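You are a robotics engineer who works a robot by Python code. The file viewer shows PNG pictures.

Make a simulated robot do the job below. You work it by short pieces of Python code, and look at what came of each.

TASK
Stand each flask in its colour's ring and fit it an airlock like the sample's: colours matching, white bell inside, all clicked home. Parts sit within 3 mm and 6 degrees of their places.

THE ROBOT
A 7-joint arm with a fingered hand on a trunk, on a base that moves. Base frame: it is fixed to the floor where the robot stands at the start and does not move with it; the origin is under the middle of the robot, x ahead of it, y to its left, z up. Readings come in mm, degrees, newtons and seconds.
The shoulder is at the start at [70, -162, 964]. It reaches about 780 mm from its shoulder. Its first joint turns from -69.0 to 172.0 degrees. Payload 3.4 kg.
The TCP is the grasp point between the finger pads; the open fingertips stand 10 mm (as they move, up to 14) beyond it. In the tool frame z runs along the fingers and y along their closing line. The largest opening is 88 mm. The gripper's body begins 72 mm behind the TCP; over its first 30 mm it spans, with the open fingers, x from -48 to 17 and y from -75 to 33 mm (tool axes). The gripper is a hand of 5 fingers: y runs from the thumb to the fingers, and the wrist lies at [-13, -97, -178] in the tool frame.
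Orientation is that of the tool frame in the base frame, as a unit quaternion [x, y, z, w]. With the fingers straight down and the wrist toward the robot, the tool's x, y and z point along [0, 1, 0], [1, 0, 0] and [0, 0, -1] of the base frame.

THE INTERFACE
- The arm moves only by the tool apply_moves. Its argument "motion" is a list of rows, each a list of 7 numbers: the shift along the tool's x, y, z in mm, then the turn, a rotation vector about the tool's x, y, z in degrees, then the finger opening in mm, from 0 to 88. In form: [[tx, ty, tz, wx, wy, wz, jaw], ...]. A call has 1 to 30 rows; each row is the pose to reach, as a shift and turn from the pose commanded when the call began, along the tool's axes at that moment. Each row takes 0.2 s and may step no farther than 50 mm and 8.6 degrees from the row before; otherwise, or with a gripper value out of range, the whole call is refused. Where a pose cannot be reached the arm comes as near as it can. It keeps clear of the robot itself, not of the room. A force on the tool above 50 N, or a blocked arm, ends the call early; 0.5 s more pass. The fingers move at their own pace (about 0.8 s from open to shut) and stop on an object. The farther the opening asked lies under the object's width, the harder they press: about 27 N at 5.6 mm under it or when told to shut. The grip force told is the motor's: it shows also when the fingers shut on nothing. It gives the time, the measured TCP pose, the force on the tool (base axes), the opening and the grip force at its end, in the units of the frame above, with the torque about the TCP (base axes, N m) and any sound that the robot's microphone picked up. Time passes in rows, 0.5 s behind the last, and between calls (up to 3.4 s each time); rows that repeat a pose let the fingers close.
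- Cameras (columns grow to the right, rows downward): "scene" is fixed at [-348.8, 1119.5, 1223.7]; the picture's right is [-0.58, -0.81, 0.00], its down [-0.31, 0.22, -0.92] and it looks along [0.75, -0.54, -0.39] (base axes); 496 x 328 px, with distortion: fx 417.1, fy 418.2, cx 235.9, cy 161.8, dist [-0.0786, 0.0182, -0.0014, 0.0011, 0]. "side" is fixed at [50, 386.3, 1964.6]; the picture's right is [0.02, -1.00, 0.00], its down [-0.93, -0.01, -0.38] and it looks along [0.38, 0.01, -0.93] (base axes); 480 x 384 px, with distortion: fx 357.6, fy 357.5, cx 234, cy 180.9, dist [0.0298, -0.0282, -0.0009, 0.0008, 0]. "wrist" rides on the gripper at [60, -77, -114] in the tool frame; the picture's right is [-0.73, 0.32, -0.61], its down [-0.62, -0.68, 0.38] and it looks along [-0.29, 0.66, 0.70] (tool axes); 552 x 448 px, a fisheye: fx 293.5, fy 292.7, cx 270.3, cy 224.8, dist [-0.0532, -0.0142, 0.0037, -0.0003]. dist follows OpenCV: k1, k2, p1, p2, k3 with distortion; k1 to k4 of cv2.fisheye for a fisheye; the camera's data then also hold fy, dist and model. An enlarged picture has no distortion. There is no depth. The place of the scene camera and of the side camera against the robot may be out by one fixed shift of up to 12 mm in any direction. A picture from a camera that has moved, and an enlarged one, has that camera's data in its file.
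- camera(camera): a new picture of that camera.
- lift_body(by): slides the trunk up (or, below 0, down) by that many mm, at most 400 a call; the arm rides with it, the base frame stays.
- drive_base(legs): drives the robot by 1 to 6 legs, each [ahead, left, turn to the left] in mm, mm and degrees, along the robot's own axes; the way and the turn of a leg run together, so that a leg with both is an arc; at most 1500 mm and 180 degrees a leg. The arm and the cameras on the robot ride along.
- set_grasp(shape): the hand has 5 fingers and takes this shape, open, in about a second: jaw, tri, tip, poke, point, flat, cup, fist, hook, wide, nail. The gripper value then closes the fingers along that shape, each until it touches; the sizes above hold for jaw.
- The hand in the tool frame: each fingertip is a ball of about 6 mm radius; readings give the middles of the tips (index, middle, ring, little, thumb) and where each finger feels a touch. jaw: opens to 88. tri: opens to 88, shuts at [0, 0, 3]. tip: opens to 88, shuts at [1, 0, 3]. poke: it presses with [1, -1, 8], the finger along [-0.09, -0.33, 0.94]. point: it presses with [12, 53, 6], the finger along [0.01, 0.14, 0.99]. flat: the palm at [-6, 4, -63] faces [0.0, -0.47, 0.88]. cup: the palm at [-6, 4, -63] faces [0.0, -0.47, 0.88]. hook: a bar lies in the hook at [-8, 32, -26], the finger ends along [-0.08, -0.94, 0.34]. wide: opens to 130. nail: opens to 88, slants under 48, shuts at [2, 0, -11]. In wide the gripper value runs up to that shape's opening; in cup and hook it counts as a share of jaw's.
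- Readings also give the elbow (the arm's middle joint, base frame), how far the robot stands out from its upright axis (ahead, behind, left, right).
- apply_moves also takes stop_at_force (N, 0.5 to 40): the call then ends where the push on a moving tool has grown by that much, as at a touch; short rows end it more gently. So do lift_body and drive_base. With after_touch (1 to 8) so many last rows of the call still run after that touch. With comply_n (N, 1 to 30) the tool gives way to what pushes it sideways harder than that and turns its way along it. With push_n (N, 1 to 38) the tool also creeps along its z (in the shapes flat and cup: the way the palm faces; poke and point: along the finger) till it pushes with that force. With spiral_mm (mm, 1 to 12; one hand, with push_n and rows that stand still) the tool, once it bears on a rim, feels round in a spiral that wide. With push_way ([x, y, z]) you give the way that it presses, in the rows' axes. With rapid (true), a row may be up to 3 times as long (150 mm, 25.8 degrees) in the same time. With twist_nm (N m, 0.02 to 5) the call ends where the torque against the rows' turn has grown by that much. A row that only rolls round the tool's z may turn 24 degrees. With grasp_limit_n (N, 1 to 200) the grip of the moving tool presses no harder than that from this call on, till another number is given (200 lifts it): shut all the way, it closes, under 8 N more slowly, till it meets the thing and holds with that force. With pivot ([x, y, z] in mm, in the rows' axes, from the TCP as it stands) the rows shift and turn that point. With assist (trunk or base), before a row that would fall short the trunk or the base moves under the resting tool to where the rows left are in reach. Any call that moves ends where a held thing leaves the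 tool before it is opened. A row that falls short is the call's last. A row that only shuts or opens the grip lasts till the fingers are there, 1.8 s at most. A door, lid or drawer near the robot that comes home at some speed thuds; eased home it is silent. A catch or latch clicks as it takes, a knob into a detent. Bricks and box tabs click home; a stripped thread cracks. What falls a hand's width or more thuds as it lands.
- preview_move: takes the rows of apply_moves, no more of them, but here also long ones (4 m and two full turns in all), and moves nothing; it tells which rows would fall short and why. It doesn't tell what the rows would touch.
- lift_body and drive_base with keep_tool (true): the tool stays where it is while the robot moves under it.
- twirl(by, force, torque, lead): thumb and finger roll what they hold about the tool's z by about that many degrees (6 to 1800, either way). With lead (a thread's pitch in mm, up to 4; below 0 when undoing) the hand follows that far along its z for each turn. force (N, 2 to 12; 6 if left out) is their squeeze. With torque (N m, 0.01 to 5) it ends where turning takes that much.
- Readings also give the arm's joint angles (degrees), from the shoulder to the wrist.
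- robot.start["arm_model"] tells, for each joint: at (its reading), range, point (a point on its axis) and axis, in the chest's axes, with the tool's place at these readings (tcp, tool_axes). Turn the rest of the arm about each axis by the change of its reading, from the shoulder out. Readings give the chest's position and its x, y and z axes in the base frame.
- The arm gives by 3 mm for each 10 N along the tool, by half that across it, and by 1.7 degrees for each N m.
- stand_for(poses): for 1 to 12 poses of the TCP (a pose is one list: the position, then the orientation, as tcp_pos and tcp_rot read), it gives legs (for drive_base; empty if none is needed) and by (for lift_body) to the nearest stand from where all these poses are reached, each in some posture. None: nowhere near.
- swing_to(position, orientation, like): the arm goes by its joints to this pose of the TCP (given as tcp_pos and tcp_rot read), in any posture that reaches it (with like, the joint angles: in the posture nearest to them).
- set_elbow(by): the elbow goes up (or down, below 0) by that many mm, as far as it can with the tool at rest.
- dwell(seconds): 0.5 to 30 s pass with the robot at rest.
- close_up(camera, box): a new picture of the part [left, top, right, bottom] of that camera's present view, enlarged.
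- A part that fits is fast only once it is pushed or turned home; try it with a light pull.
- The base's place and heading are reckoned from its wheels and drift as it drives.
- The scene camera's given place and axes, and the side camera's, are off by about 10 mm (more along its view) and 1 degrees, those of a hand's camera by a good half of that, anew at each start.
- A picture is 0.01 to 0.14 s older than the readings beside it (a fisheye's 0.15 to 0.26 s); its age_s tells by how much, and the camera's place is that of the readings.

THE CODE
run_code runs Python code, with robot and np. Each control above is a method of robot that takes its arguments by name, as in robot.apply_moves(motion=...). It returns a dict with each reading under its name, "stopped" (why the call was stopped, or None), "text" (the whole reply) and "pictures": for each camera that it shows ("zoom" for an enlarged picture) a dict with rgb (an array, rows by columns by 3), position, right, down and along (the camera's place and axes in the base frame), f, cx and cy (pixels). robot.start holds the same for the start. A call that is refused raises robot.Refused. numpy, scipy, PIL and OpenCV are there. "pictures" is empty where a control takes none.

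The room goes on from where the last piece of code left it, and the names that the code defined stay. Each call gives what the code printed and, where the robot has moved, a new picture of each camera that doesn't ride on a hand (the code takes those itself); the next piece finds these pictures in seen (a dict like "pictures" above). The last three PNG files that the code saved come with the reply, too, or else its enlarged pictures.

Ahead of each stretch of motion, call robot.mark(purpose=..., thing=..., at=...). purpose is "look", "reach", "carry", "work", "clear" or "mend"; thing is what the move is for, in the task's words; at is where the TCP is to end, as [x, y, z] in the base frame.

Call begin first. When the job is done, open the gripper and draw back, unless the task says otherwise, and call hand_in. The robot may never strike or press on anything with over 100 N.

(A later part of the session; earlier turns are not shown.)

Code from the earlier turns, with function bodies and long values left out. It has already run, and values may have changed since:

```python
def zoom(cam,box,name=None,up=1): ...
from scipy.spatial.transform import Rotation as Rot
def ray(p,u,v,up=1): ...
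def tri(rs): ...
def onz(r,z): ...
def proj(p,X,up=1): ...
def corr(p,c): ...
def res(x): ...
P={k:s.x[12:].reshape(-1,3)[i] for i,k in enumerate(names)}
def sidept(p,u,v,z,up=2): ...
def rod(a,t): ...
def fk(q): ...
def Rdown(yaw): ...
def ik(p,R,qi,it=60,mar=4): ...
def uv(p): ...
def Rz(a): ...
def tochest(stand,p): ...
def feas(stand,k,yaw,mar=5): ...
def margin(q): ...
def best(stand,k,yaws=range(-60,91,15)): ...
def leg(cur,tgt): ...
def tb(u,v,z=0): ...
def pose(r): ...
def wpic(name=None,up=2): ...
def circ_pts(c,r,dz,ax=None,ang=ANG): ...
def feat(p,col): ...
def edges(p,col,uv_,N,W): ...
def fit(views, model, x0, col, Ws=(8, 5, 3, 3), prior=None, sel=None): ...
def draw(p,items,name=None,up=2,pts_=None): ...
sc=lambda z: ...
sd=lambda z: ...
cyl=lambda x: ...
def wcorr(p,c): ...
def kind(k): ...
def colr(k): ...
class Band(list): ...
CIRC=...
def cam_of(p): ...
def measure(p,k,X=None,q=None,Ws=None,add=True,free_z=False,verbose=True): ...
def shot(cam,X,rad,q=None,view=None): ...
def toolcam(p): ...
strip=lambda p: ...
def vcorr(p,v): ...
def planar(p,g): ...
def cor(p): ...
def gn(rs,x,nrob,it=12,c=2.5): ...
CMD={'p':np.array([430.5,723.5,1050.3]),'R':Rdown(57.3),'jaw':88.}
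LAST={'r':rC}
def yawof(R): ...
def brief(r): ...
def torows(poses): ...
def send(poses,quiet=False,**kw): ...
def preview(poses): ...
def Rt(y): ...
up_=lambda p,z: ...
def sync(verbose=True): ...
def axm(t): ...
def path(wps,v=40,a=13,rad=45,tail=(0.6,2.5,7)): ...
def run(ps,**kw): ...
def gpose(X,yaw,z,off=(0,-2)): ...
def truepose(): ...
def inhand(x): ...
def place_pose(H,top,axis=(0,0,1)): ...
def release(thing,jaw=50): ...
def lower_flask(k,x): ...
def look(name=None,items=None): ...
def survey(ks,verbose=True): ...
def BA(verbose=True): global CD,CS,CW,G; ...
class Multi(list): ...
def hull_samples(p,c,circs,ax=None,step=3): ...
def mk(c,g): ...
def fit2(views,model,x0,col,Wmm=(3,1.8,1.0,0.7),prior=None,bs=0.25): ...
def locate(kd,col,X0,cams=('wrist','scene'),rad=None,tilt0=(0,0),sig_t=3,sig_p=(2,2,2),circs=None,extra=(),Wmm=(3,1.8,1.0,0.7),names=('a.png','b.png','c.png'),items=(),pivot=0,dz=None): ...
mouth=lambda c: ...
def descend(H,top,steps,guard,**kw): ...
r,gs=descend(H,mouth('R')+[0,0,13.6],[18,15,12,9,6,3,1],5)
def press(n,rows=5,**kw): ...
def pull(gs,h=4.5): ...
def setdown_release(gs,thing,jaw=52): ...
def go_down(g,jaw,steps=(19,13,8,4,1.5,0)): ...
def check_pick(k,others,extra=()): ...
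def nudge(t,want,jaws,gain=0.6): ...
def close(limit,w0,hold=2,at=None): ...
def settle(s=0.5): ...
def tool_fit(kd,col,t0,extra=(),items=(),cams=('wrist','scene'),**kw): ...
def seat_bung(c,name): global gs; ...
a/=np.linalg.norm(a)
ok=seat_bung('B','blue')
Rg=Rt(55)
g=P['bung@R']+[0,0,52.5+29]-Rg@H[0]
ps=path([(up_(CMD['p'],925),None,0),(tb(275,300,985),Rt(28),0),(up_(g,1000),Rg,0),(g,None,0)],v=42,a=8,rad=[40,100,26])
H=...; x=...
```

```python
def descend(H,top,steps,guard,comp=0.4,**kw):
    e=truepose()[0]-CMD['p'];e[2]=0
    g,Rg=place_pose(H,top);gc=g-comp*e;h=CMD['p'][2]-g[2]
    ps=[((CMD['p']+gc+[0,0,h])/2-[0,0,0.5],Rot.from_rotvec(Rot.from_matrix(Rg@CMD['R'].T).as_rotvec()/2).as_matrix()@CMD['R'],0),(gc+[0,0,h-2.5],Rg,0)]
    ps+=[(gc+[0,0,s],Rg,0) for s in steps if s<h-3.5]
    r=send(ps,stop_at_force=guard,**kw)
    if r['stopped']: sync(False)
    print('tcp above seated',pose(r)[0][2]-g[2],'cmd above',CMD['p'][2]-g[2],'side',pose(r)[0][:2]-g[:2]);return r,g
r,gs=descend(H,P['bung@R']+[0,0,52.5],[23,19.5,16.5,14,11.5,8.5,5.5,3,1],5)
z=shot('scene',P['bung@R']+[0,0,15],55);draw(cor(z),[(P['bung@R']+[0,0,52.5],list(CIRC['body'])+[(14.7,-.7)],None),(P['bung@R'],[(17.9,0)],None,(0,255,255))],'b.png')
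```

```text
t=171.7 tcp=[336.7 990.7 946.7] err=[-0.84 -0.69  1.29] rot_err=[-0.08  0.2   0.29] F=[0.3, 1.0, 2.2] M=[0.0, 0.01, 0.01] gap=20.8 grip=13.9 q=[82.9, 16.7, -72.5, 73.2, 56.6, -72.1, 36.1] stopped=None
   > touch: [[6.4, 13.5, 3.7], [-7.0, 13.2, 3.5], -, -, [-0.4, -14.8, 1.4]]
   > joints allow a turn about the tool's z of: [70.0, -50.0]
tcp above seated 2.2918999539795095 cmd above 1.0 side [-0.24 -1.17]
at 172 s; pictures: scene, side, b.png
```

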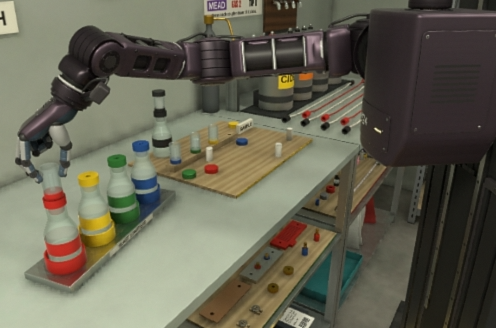

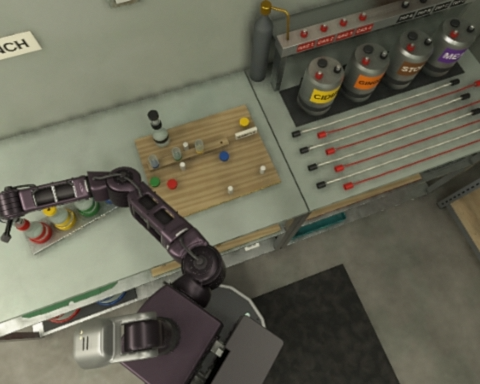

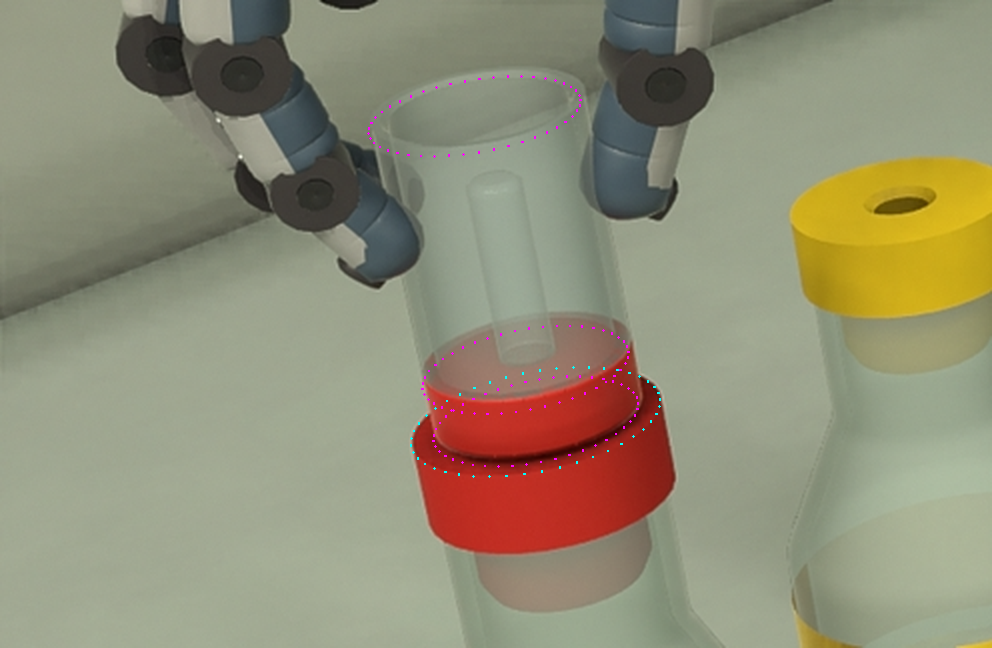

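```python
def press_try(c,name,n=15):
    robot.mark(purpose='work',thing=name,at=gs.tolist())
    r=press(n);ok='snap' in r['text'] or 'click' in r['text'];print('pressed',pose(r)[0]-gs)
    if ok: r=pull(gs)
    z=shot('scene',mouth(c)+[0,0,0],95);draw(cor(z),[(P['bung@'+c]+[0,0,52.5],list(CIRC['body'])+[(14.7,-.7)],None),(P['bung@'+c]+[0,0,-12.5],CIRC['fl'],None)],'b.png')
    return ok and LAST['r']['mean force'][2]<-0.8
print(press_try('R','red airlock body'))
```

```text
t=172.8 tcp=[337.3 991.8 944. ] err=[-0.24  0.41 -1.41] rot_err=[ 0.58 -0.11  0.05] F=[0.9, -0.9, 16.5] M=[0.06, -0.03, -0.05] gap=19.7 grip=20.3 q=[82.3, 16.5, -72.5, 72.4, 55.9, -71.2, 35.7] stopped=None
   > mean force: [1.03, -0.16, 9.66]
   > touch: [[6.4, 12.9, 3.6], [-4.7, 13.3, 5.7], -, -, [1.1, -15.6, 1.8]]
   > joints allow a turn about the tool's z of: [70.0, -50.0]
   > heard: snap
sync: dp [-0.04 -0.34 -9.46] dR [-0.02 -0.03  0.03] rms 0.81
pressed [ 0.36 -0.07 -0.41]
t=174.5 tcp=[336.6 992.4 949.6] err=[-0.34  0.53  0.69] rot_err=[0.06 0.22 0.25] F=[0.3, -0.1, -1.5] M=[0.05, -0.01, 0.01] gap=19.4 grip=14.0 q=[83.0, 16.5, -72.2, 73.2, 56.5, -72.6, 36.0] stopped=None
   > mean force: [0.05, 0.39, -1.66]
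   > touch: [[7.3, 13.2, 4.2], [-6.0, 13.2, 4.0], -, -, [0.2, -14.8, 1.8]]
   > joints allow a turn about the tool's z of: [70.0, -50.0]
tcp above seated 5.191899953979487
True
at 175 s; pictures: scene, side, b.png
```

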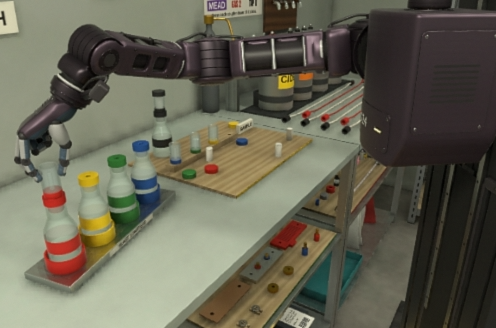

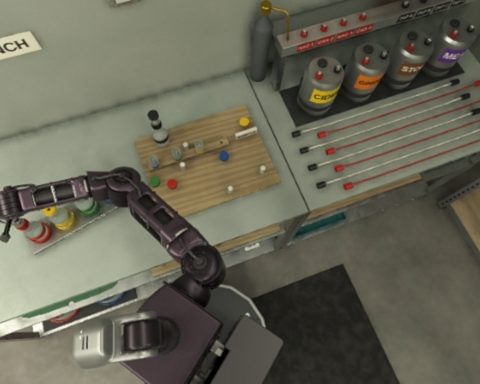

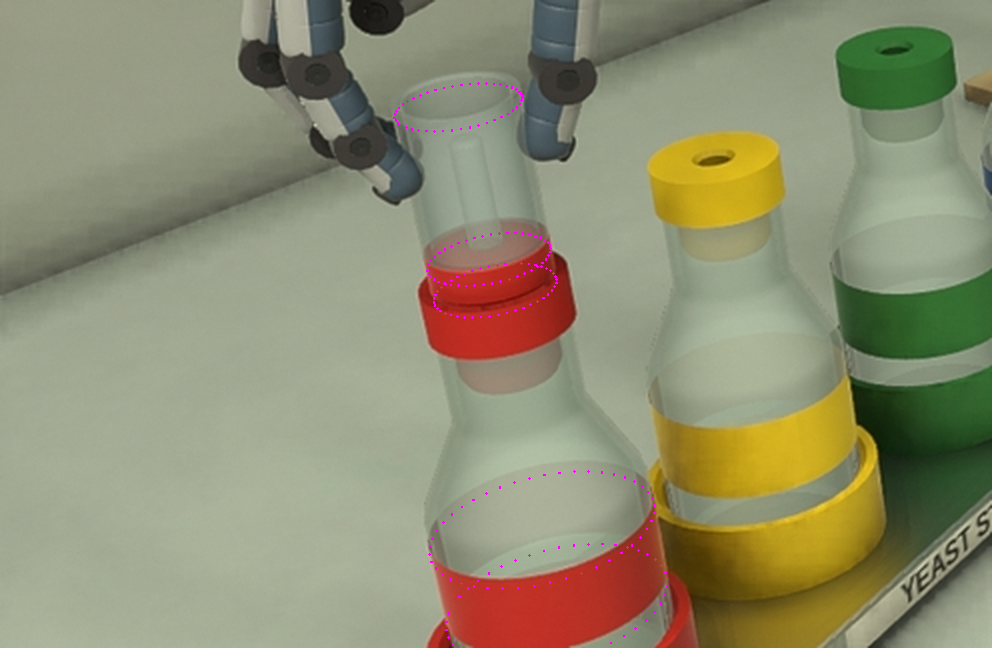

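```python
r=setdown_release(gs+[0,0,0.9],'red airlock body',jaw=48)
def reach_body(k,yaw,name,via):
    g,Rg=gpose(P[k],yaw,P[k][2]-13,off=(0,0.4))
    robot.mark(purpose='reach',thing=name,at=g.tolist())
    ps=path([(up_(CMD['p'],997),None,50)]+via+[(up_(g,915),Rg,50),(g+[0,0,30],None,50)],v=42,a=13,rad=[22]+[100]*len(via)+[50]);print(len(ps))
    r=run(ps)
    assert np.linalg.norm((pose(r)[0]-CMD['p'])[:2])<7
    r=go_down(g,44,steps=(24,17,11,6,3,1,0));r=settle();return g
g=reach_body('bodyY',20,'yellow airlock body',[(tb(270,400,975),Rt(35),50)])
t=check_pick('bodyY',['bodyG','bell2','bell1','capR'],extra=[(14.7,-.7),(13.2,-.7)])
```

```text
t=176.4 tcp=[337.3 990.4 945. ] err=[ 0.36 -1.47 -0.01] rot_err=[0.06 0.22 0.25] F=[0.5, -0.3, -0.4] M=[-0.02, 0.01, 0.02] gap=47.6 grip=0.0 q=[82.5, 16.6, -72.2, 73.2, 56.2, -72.2, 35.9] stopped=None
   > joints allow a turn about the tool's z of: [70.0, -50.0]
23
t=181.3 tcp=[650.6 475.5 856. ] err=[ 0.36 -0.1  -0.95] rot_err=[0.44 0.68 0.37] F=[-0.2, 0.5, 0.4] M=[0.01, 0.04, 0.01] gap=48.7 grip=0.0 q=[60.5, 103.6, -80.3, 98.5, 81.9, -33.1, 18.4] stopped=None
   > joints allow a turn about the tool's z of: [70.0, -70.0]
t=183.0 tcp=[650.  475.7 826.5] err=[-0.24  0.1  -0.45] rot_err=[0.49 0.53 0.27] F=[0.0, 0.2, -0.1] M=[0.03, -0.04, 0.0] gap=44.2 grip=0.1 q=[57.8, 101.6, -83.5, 97.3, 77.4, -27.4, 22.9] stopped=None
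   > joints allow a turn about the tool's z of: [0.0, 0.0]
t=183.5 tcp=[650.  475.6 826.7] err=[-0.24 -0.   -0.25] rot_err=[0.45 0.43 0.27] F=[-0.5, -0.3, -0.5] M=[-0.01, -0.01, 0.03] gap=44.2 grip=0.0 q=[57.8, 101.6, -83.5, 97.3, 77.4, -27.4, 22.9] stopped=None
   > mean force: [0.08, -0.24, 0.18]
v30 mean pose minus cmd [-0.71  0.35 -0.87]
capR out of view
bodyY in tool [ -0.86   1.25 -14.31] true-cmd [-1.17  0.21 -1.27]
at 184 s; pictures: scene, side, a.png
```

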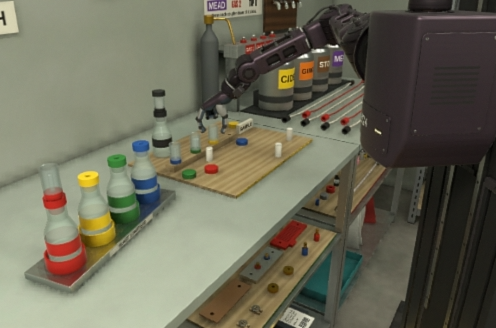

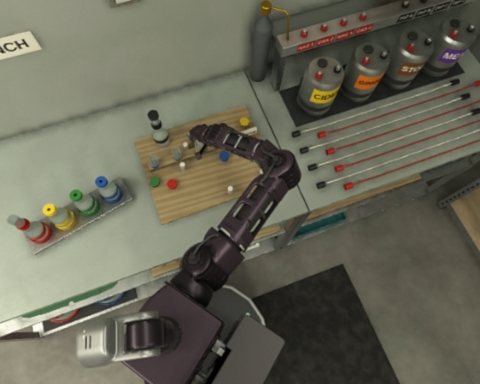

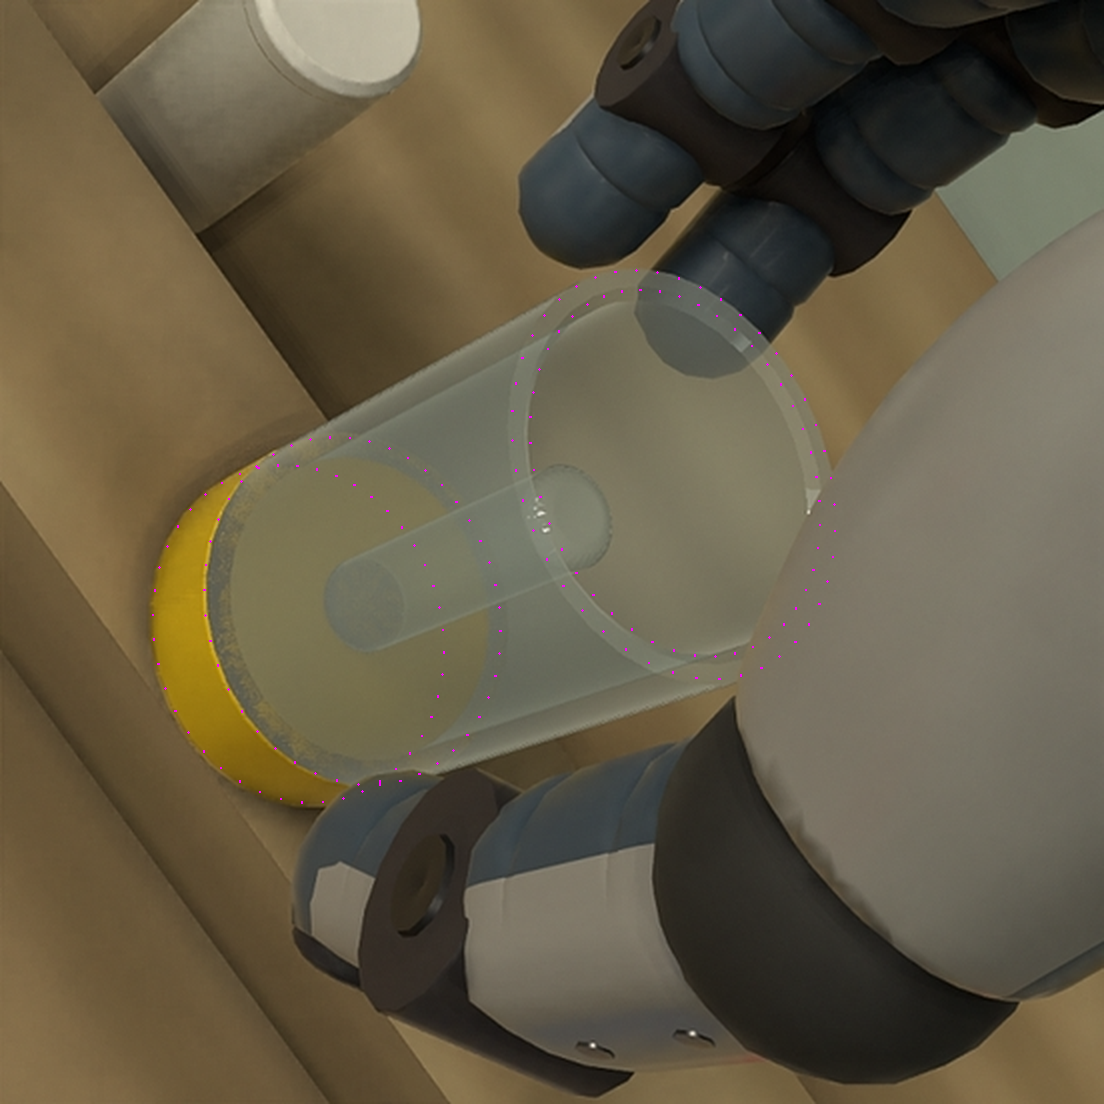

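```python
def carry_body(c,name,via,t,marks):
    global H,x
    r=close(20,[],hold=2,at=CMD['p']+CMD['R']@[t[0]*0.7,0,0])
    H=(np.array([0,0.3,-13.7]),np.array([0,0,-1.]))
    Rg=Rt(55);g=P['bung@'+c]+[0,0,52.5+26]-Rg@H[0]
    robot.mark(purpose='carry',thing=name,at=(g-[0,0,26]).tolist())
    ps=path([(up_(CMD['p'],935 if via else 990),None,0)]+via+[(up_(g,997),Rg,0),(g,None,0)],v=40,a=8,rad=[45 if via else 70]+[90]*len(via)+[24]);print(len(ps))
    r=run(ps);r=settle()
    w=look();survey(marks,False);BA(False)
    x,H=tool_fit('body',c,H[0],extra=[(14.7,-0.7),(3.3,-67)],items=[(P['bung@'+c],[(17.9,0),(5.9,0)],None,(0,255,255))],sig_p=(1.5,1.5,1.5),pivot=-16,dz=-45)
    print('stem tip minus hole',x[:3]+axm(x[3:5])@[0,0,-67]-P['bung@'+c])
carry_body('Y','yellow airlock body',[(tb(275,380,990),Rt(35),0)],t,['ringY','ringG','bung@Y','bung@G'])
```

```text
t=185.2 tcp=[650.1 475.2 825.8] err=[-0.54  0.06 -1.15] rot_err=[0.34 0.47 0.27] F=[-0.1, 0.0, 0.1] M=[0.0, 0.03, 0.01] gap=22.6 grip=14.7 q=[57.8, 101.6, -83.5, 97.0, 77.8, -27.3, 22.4] stopped=None
   > mean force: [0.02, 0.05, 0.4]
   > touch: [[6.1, 12.7, 2.8], [-4.7, 12.8, 3.3], -, -, [0.6, -15.7, 2.8]]
   > joints allow a turn about the tool's z of: [0.0, 0.0]
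[[8.0, 15.5, 3.4], [-6.9, 15.9, 3.0], [-21.1, -5.5, -49.9], [-29.6, -6.6, -55.0], [-0.6, -18.7, 2.2]]
23
t=190.2 tcp=[384.5 919.5 970.2] err=[ 0.84 -0.37 -0.19] rot_err=[-0.1   0.13  0.05] F=[0.2, -0.5, -0.2] M=[0.0, 0.0, 0.04] gap=20.7 grip=14.1 q=[85.1, 32.4, -73.0, 90.2, 61.9, -74.8, 37.4] stopped=None
   > touch: [[6.9, 12.8, 2.8], [-6.4, 13.2, 2.8], -, -, [0.8, -14.7, 2.3]]
   > joints allow a turn about the tool's z of: [90.0, -60.0]
t=190.7 tcp=[384.7 919.4 970.1] err=[ 1.04 -0.47 -0.29] rot_err=[-0.1   0.13  0.05] F=[-0.4, 0.3, 0.1] M=[0.0, -0.02, -0.01] gap=20.7 grip=13.9 q=[85.1, 32.5, -73.0, 90.2, 61.9, -74.8, 37.4] stopped=None
   > mean force: [-0.16, -0.03, -0.2]
   > touch: [[6.2, 12.8, 2.9], [-5.9, 12.9, 2.5], -, -, [-0.1, -15.1, 2.4]]
v31 mean pose minus cmd [ 0.91 -0.52 -0.5 ]
bodyY top=[384.85 920.53 983.29] tilt=[-0.62  0.53] [wrist 67/85 bias 0.00] [scene 92/101 bias 0.13]
in hand [ -0.13   1.27 -13.9 ] [-0.14  0.64] true-cmd [ 0.69 -0.55 -0.99]
stem tip minus hole [ 0.47 -0.37 10.7 ]
at 191 s; pictures: scene, side, a.png, b.png
```

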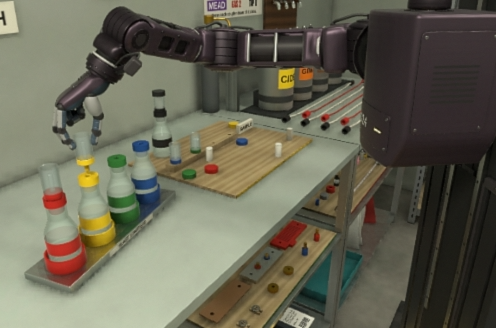

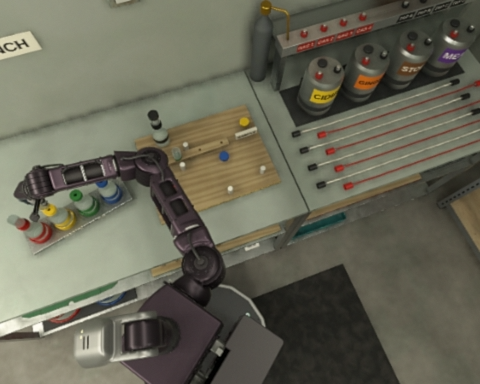

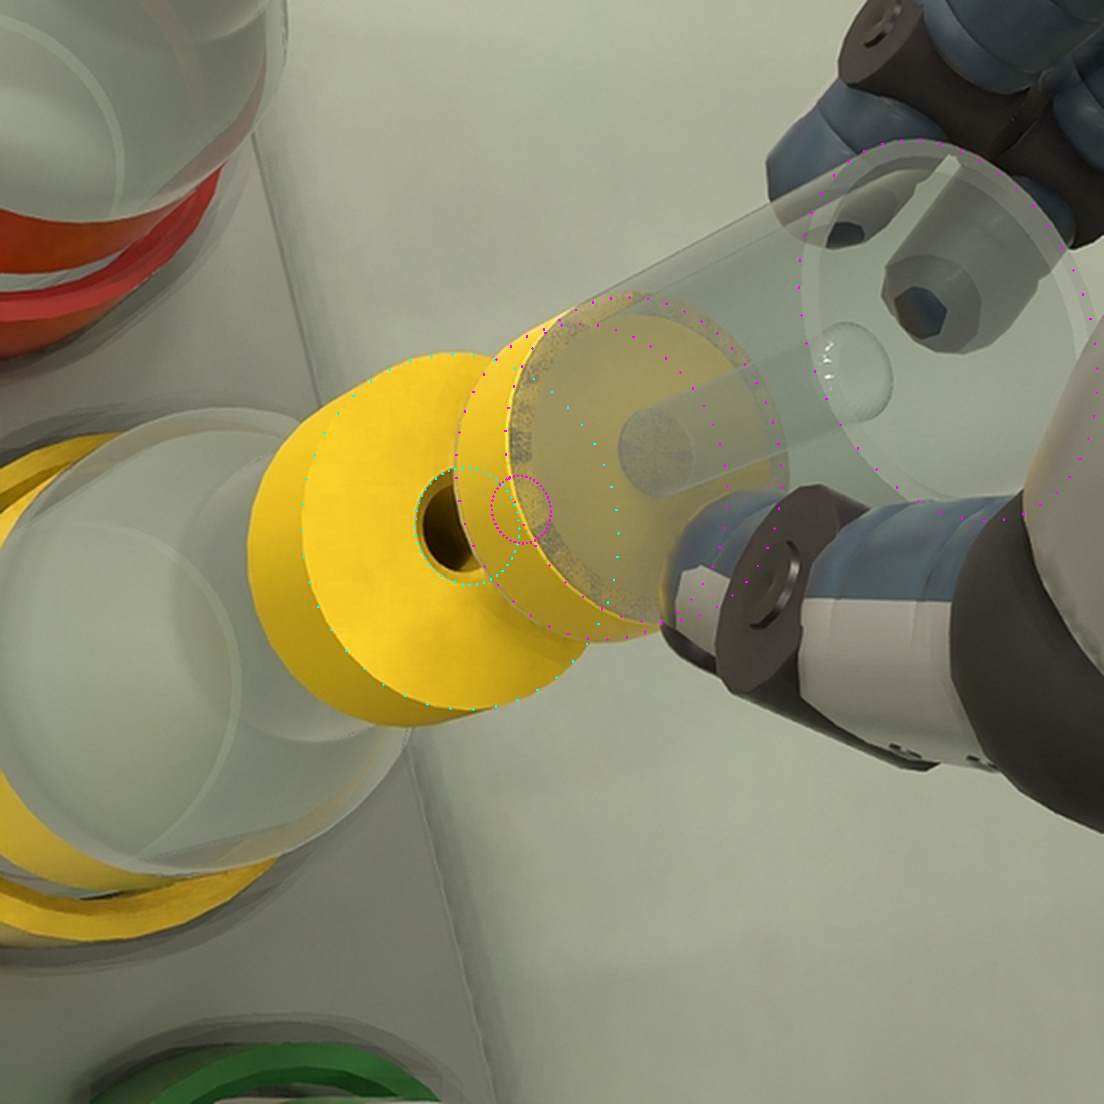

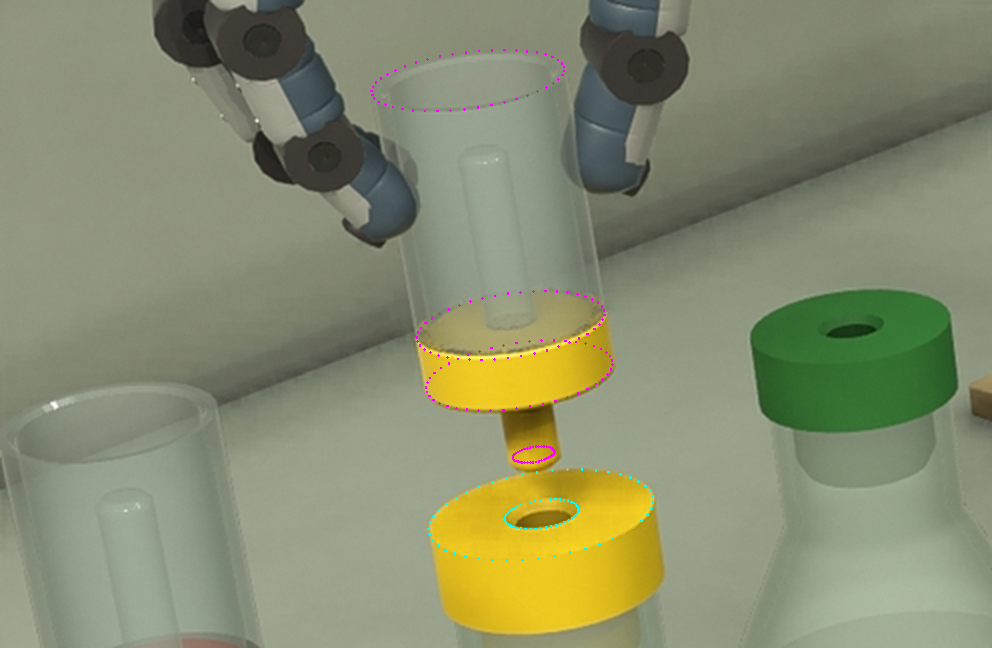

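```python
def seat_body(c,name):
    global gs
    r,gs=descend(H,P['bung@'+c]+[0,0,52.5],[19.5,17,14.5,12,9,6,3,1],5)
    if CMD['p'][2]-gs[2]>4: return False
    return press_try(c,name)
ok=seat_body('Y','yellow airlock body');assert ok
r=setdown_release(gs+[0,0,0.9],'yellow airlock body',jaw=48)
g=reach_body('bodyG',28,'green airlock body',[(tb(280,450,980),Rt(40),50)])
t=check_pick('bodyG',['bodyB','bell1','capR','capG'],extra=[(14.7,-.7),(13.2,-.7)])
```

```text
t=193.6 tcp=[383.3 919.9 945.1] err=[ 0.19  0.57 -0.09] rot_err=[0.21 0.19 0.05] F=[0.9, -0.3, 2.5] M=[-0.01, -0.02, 0.0] gap=21.0 grip=15.2 q=[83.5, 33.5, -76.6, 91.4, 59.6, -70.4, 39.8] stopped=None
   > touch: [[6.1, 13.5, 2.3], [-6.2, 13.0, 3.9], -, -, [-0.8, -15.3, 1.4]]
   > joints allow a turn about the tool's z of: [90.0, -70.0]
tcp above seated 0.9123830622721698 cmd above 1.0 side [-0.08  0.79]
t=194.7 tcp=[383.2 919.7 944.3] err=[ 0.09  0.37 -0.89] rot_err=[ 0.54  0.04 -0.06] F=[1.1, -0.4, 13.9] M=[0.02, -0.01, -0.07] gap=21.0 grip=20.1 q=[82.8, 33.5, -76.5, 91.1, 58.9, -69.6, 39.7] stopped=None
   > mean force: [0.79, 0.01, 9.46]
   > touch: [[6.0, 13.3, 2.6], [-6.6, 13.5, 4.0], -, -, [-1.6, -15.0, 1.7]]
   > joints allow a turn about the tool's z of: [90.0, -70.0]
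   > heard: snap
sync: dp [  0.35   0.09 -10.42] dR [ 0.02  0.05 -0.01] rms 0.65
pressed [-0.18  0.59  0.11]
t=196.0 tcp=[383.2 919.5 949.6] err=[-0.18  0.39  0.91] rot_err=[0.07 0.16 0.18] F=[-0.5, -0.4, -1.7] M=[-0.01, 0.03, -0.02] gap=21.0 grip=14.3 q=[83.6, 33.5, -76.2, 91.8, 59.7, -71.0, 39.9] stopped=None
   > mean force: [0.3, -0.18, -1.65]
   > touch: [[6.9, 13.5, 2.8], [-5.0, 13.2, 2.8], -, -, [-0.6, -15.5, 2.7]]
   > joints allow a turn about the tool's z of: [90.0, -70.0]
tcp above seated 5.41238306227217
t=197.9 tcp=[383.6 918.3 945.2] err=[ 0.22 -0.81  0.41] rot_err=[0.07 0.16 0.06] F=[0.3, -0.6, -0.2] M=[-0.01, 0.02, 0.03] gap=48.2 grip=0.0 q=[83.2, 33.6, -76.2, 91.9, 59.4, -70.7, 39.9] stopped=None
   > joints allow a turn about the tool's z of: [90.0, -70.0]
20
t=202.9 tcp=[619.6 554.6 858. ] err=[-0.39 -0.31  0.97] rot_err=[0.31 0.5  0.23] F=[0.0, -0.1, 0.0] M=[-0.02, 0.04, -0.02] gap=49.8 grip=0.1 q=[64.1, 95.5, -79.3, 103.8, 71.4, -39.1, 26.5] stopped=None
   > joints allow a turn about the tool's z of: [60.0, -70.0]
t=204.6 tcp=[620.3 555.5 828.2] err=[0.31 0.59 1.17] rot_err=[-0.09  0.4   0.44] F=[0.0, 0.7, -0.1] M=[0.0, 0.03, 0.0] gap=44.6 grip=0.1 q=[61.1, 93.6, -81.4, 101.7, 68.1, -34.6, 28.8] stopped=None
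   > joints allow a turn about the tool's z of: [60.0, 0.0]
t=205.1 tcp=[619.9 555.  828.3] err=[-0.09  0.09  1.27] rot_err=[-0.09  0.4   0.44] F=[-0.5, 0.6, -0.1] M=[0.02, 0.01, -0.02] gap=44.6 grip=0.0 q=[61.1, 93.7, -81.4, 101.8, 68.2, -34.5, 28.7] stopped=None
   > mean force: [-0.19, 0.17, 0.55]
v32 mean pose minus cmd [-0.47  0.41  1.11]
bodyG in tool [ -0.63   0.22 -12.06] true-cmd [-0.41  0.55  0.97]
at 205 s; pictures: scene, side, b.png, a.png
```

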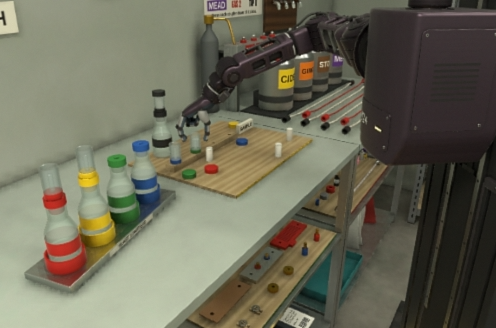

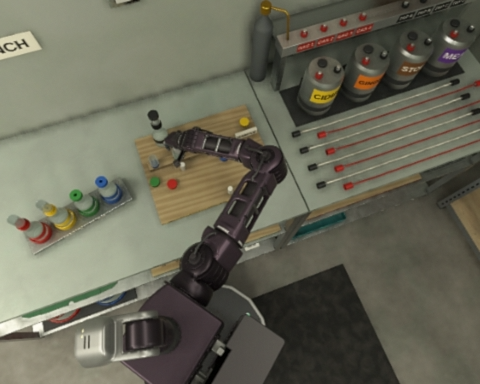

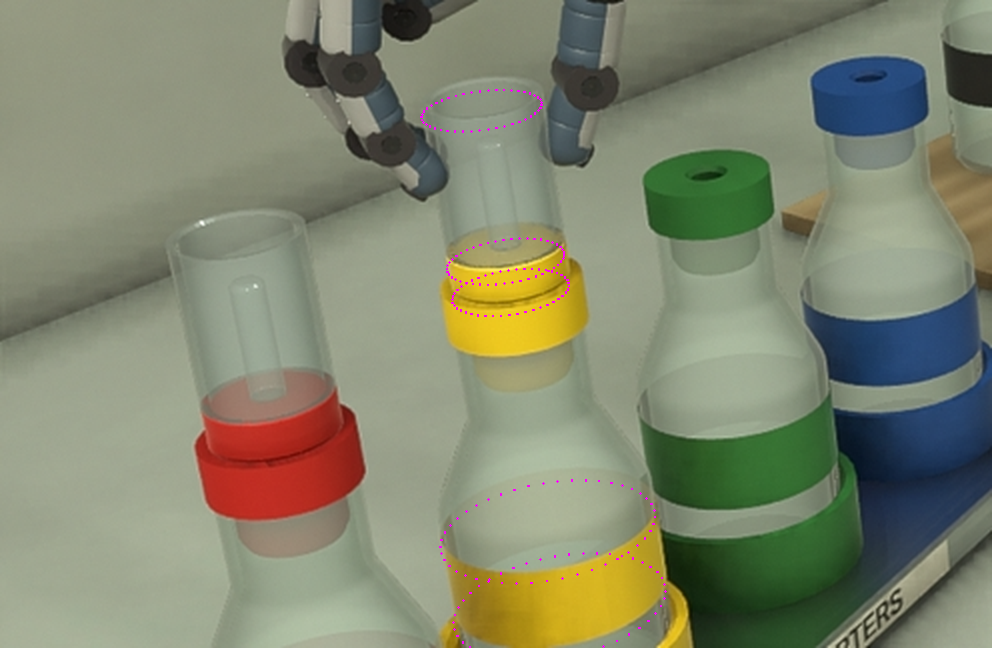

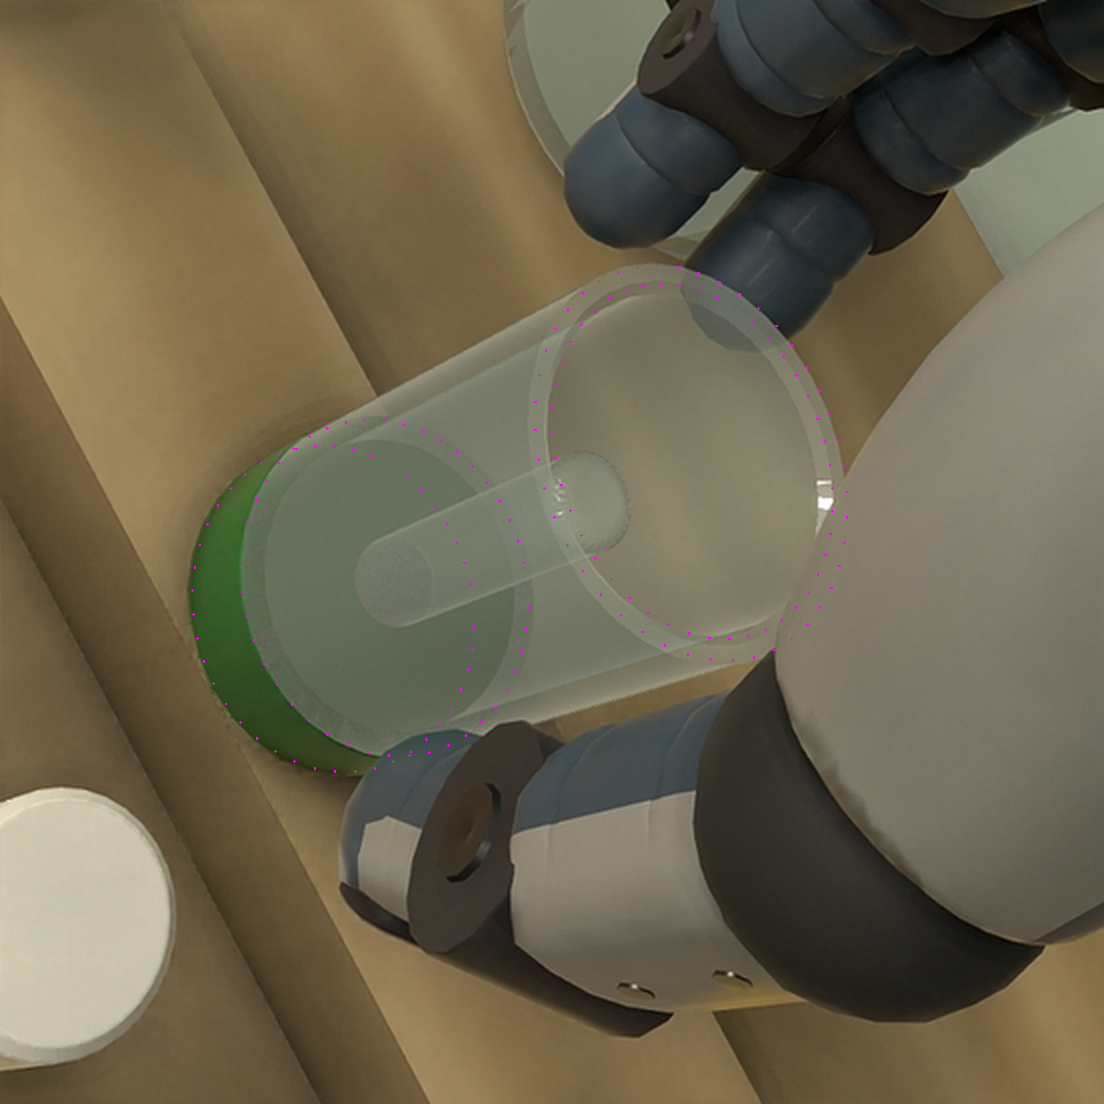

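```python
carry_body('G','green airlock body',[(tb(285,420,992),Rt(42),0)],t,['ringG','ringB','bung@G','bung@B'])
```

```text
t=206.8 tcp=[620.2 555.1 828.2] err=[-0.12  0.49  1.17] rot_err=[-0.09  0.4   0.44] F=[0.0, 0.1, -0.2] M=[0.04, -0.02, 0.0] gap=20.8 grip=20.7 q=[61.1, 93.6, -81.4, 101.8, 68.2, -34.5, 28.7] stopped=None
   > mean force: [-0.07, 0.15, -0.03]
   > touch: [[7.3, 13.4, 2.9], [-7.4, 14.1, 3.5], -, -, [0.3, -14.9, 1.8]]
   > joints allow a turn about the tool's z of: [60.0, 0.0]
[[7.5, 16.7, 2.8], [-7.1, 17.6, 2.5], [-21.3, -6.0, -49.7], [-30.2, -7.8, -56.2], [0.9, -17.6, 1.9]]
19
t=211.5 tcp=[431.  848.1 970.9] err=[0.   1.3  0.48] rot_err=[ 0.01  0.11 -0.18] F=[0.2, 0.0, 0.5] M=[-0.01, 0.0, -0.01] gap=20.6 grip=20.2 q=[86.9, 48.2, -76.7, 101.6, 67.4, -70.7, 35.8] stopped=None
   > touch: [[6.8, 12.7, 2.9], [-6.5, 14.1, 3.4], -, -, [-0.3, -13.2, 2.0]]
   > joints allow a turn about the tool's z of: [100.0, -70.0]
t=212.0 tcp=[430.8 848.  970.4] err=[-0.2   1.2  -0.02] rot_err=[ 0.01  0.11 -0.18] F=[0.3, 0.8, 0.1] M=[0.03, -0.01, 0.0] gap=20.6 grip=20.1 q=[86.8, 48.2, -76.7, 101.7, 67.3, -70.7, 35.8] stopped=None
   > mean force: [-0.02, -0.04, -0.08]
   > touch: [[7.2, 12.7, 3.1], [-7.0, 13.9, 3.1], -, -, [0.1, -13.9, 2.0]]
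v33 mean pose minus cmd [-0.68  1.38 -0.48]
bodyG top=[432.08 848.47 982.35] tilt=[-0.53  0.29] [wrist 76/85 bias 0.04] [scene 79/101 bias 0.15]
in hand [ -1.19   1.07 -12.32] [-0.01  0.61] true-cmd [-0.36  0.95 -0.39]
stem tip minus hole [0.8  0.75 9.7 ]
at 212 s; pictures: scene, side, a.png, b.png
```

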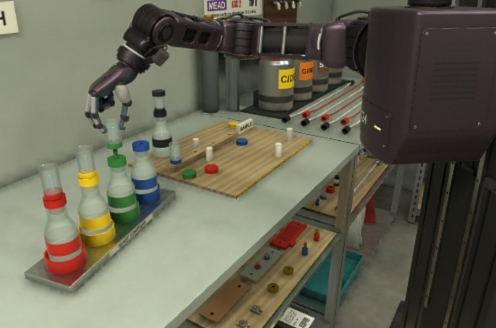

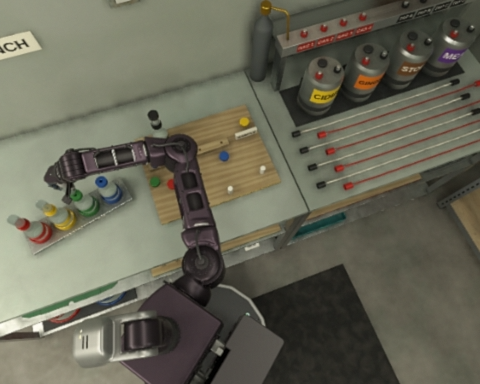

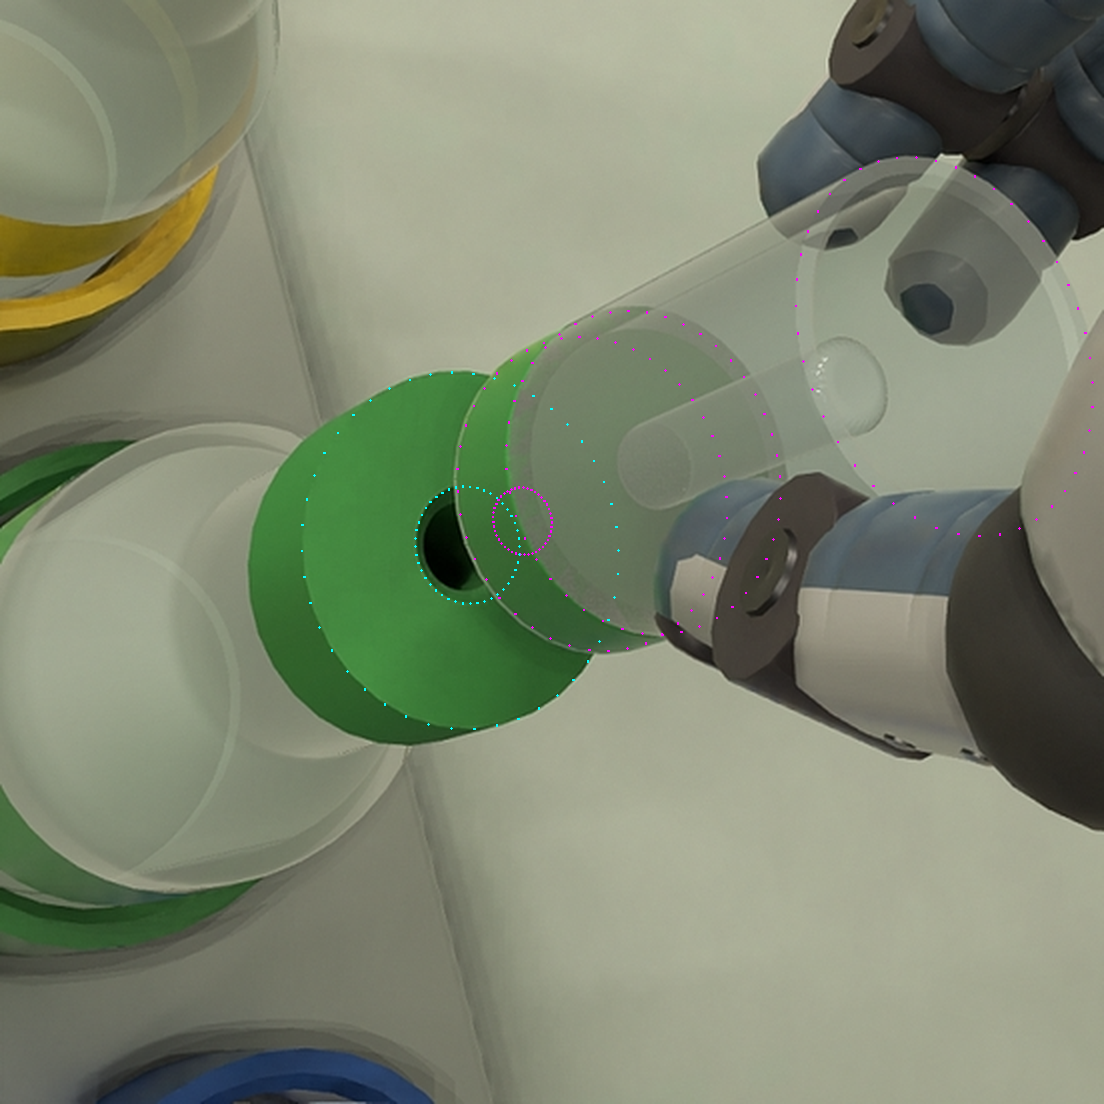

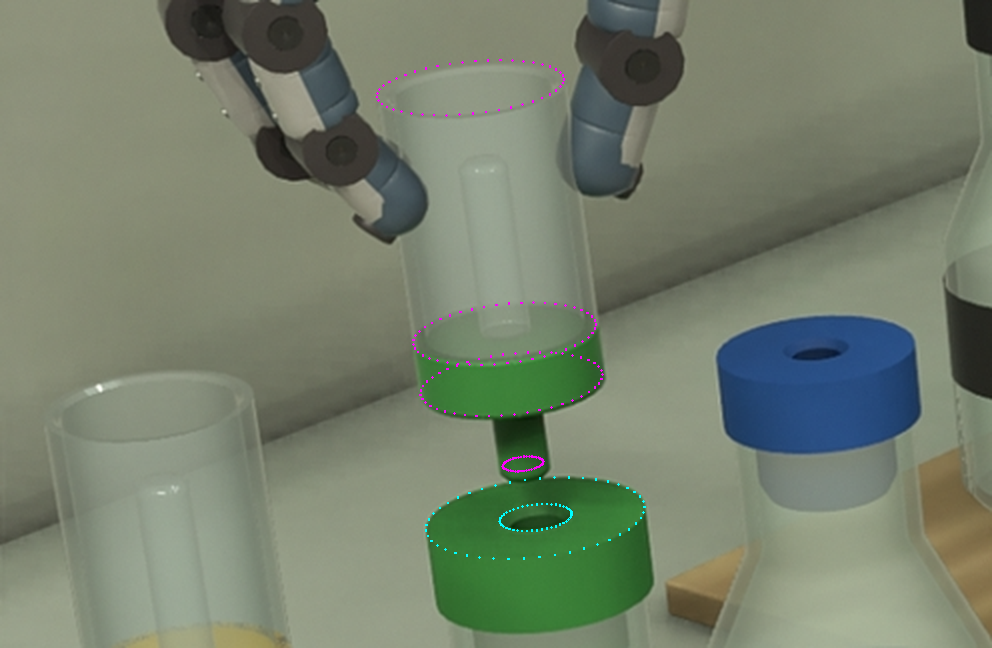

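```python
ok=seat_body('G','green airlock body');assert ok
r=setdown_release(gs+[0,0,0.9],'green airlock body',jaw=48)
g=reach_body('bodyB',45,'blue airlock body',[(tb(315,490,975),Rt(50),50)])
t=check_pick('bodyB',['ringB','bell1','capR','capG'],extra=[(14.7,-.7),(13.2,-.7)])
```

```text
t=214.3 tcp=[430.  846.8 948.8] err=[0.29 0.69 1.97] rot_err=[ 0.11  0.19 -0.06] F=[-0.1, 0.5, 3.3] M=[0.01, -0.01, -0.01] gap=20.4 grip=20.0 q=[83.7, 49.0, -77.1, 102.9, 64.4, -68.0, 36.8] stopped=None
   > touch: [[6.7, 12.8, 2.7], [-6.5, 13.9, 2.2], -, -, [-0.1, -13.5, 2.4]]
   > joints allow a turn about the tool's z of: [100.0, -70.0]
tcp above seated 2.9691690595086584 cmd above 1.0 side [0.44 0.31]
t=215.5 tcp=[430.4 847.5 946.2] err=[ 0.69  1.39 -0.63] rot_err=[ 0.32  0.05 -0.06] F=[0.3, 0.2, 14.4] M=[-0.03, -0.01, -0.01] gap=21.1 grip=20.0 q=[83.0, 48.9, -77.0, 102.0, 64.0, -67.1, 36.3] stopped=None
   > mean force: [0.11, 0.23, 9.74]
   > touch: [[7.1, 12.0, 3.4], [-7.2, 13.7, 2.5], -, -, [-0.8, -16.4, 1.2]]
   > joints allow a turn about the tool's z of: [100.0, -70.0]
   > heard: snap
sync: dp [  0.49   0.28 -10.11] dR [ 0.05  0.   -0.01] rms 0.64
pressed [0.84 1.01 0.37]
t=216.8 tcp=[430.4 845.4 951. ] err=[ 0.84 -1.09  0.67] rot_err=[-0.05  0.2   0.06] F=[0.7, -0.5, -2.1] M=[0.01, -0.03, 0.0] gap=20.4 grip=20.1 q=[83.9, 48.9, -76.7, 102.9, 64.7, -68.7, 36.8] stopped=None
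   > mean force: [-0.34, 0.01, -1.61]
   > touch: [[6.2, 12.6, 3.4], [-6.6, 14.2, 2.1], -, -, [-0.8, -15.1, 1.7]]
   > joints allow a turn about the tool's z of: [100.0, -70.0]
tcp above seated 5.169169059508704
t=218.4 tcp=[427.7 845.2 947.5] err=[-1.86 -1.29  1.07] rot_err=[-0.04  0.32  0.07] F=[0.8, 0.3, -0.6] M=[0.03, 0.01, 0.0] gap=47.9 grip=0.1 q=[83.4, 48.9, -76.8, 103.1, 64.2, -68.4, 37.1] stopped=None
   > joints allow a turn about the tool's z of: [100.0, -70.0]
16
t=222.0 tcp=[588.7 635.2 857.7] err=[-0.88  0.94  0.63] rot_err=[-0.04  0.36  0.06] F=[0.4, 0.9, 0.0] M=[-0.01, 0.02, -0.01] gap=49.6 grip=0.1 q=[63.8, 84.6, -74.5, 101.1, 77.0, -42.9, 11.7] stopped=None
   > joints allow a turn about the tool's z of: [110.0, -60.0]
t=224.4 tcp=[588.9 634.7 826.7] err=[-0.68  0.44 -0.37] rot_err=[-0.06  0.25  0.53] F=[-0.1, -0.2, 0.2] M=[-0.03, 0.0, 0.02] gap=44.1 grip=0.2 q=[60.4, 83.2, -76.0, 98.8, 75.6, -38.1, 11.3] stopped=None
   > joints allow a turn about the tool's z of: [70.0, -60.0]
t=224.9 tcp=[589.  634.8 826.8] err=[-0.58  0.54 -0.27] rot_err=[-0.06  0.25  0.53] F=[0.3, 0.5, -0.4] M=[-0.02, 0.03, -0.03] gap=44.1 grip=0.0 q=[60.5, 83.2, -76.0, 98.8, 75.6, -38.1, 11.3] stopped=None
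   > mean force: [-0.21, -0.32, 0.11]
v34 mean pose minus cmd [ 0.19  0.57 -0.38]
bell1 out of view
bodyB in tool [  0.99  -0.15 -13.04] true-cmd [0.99 0.11 0.01]
at 225 s; pictures: scene, side, b.png, a.png
```

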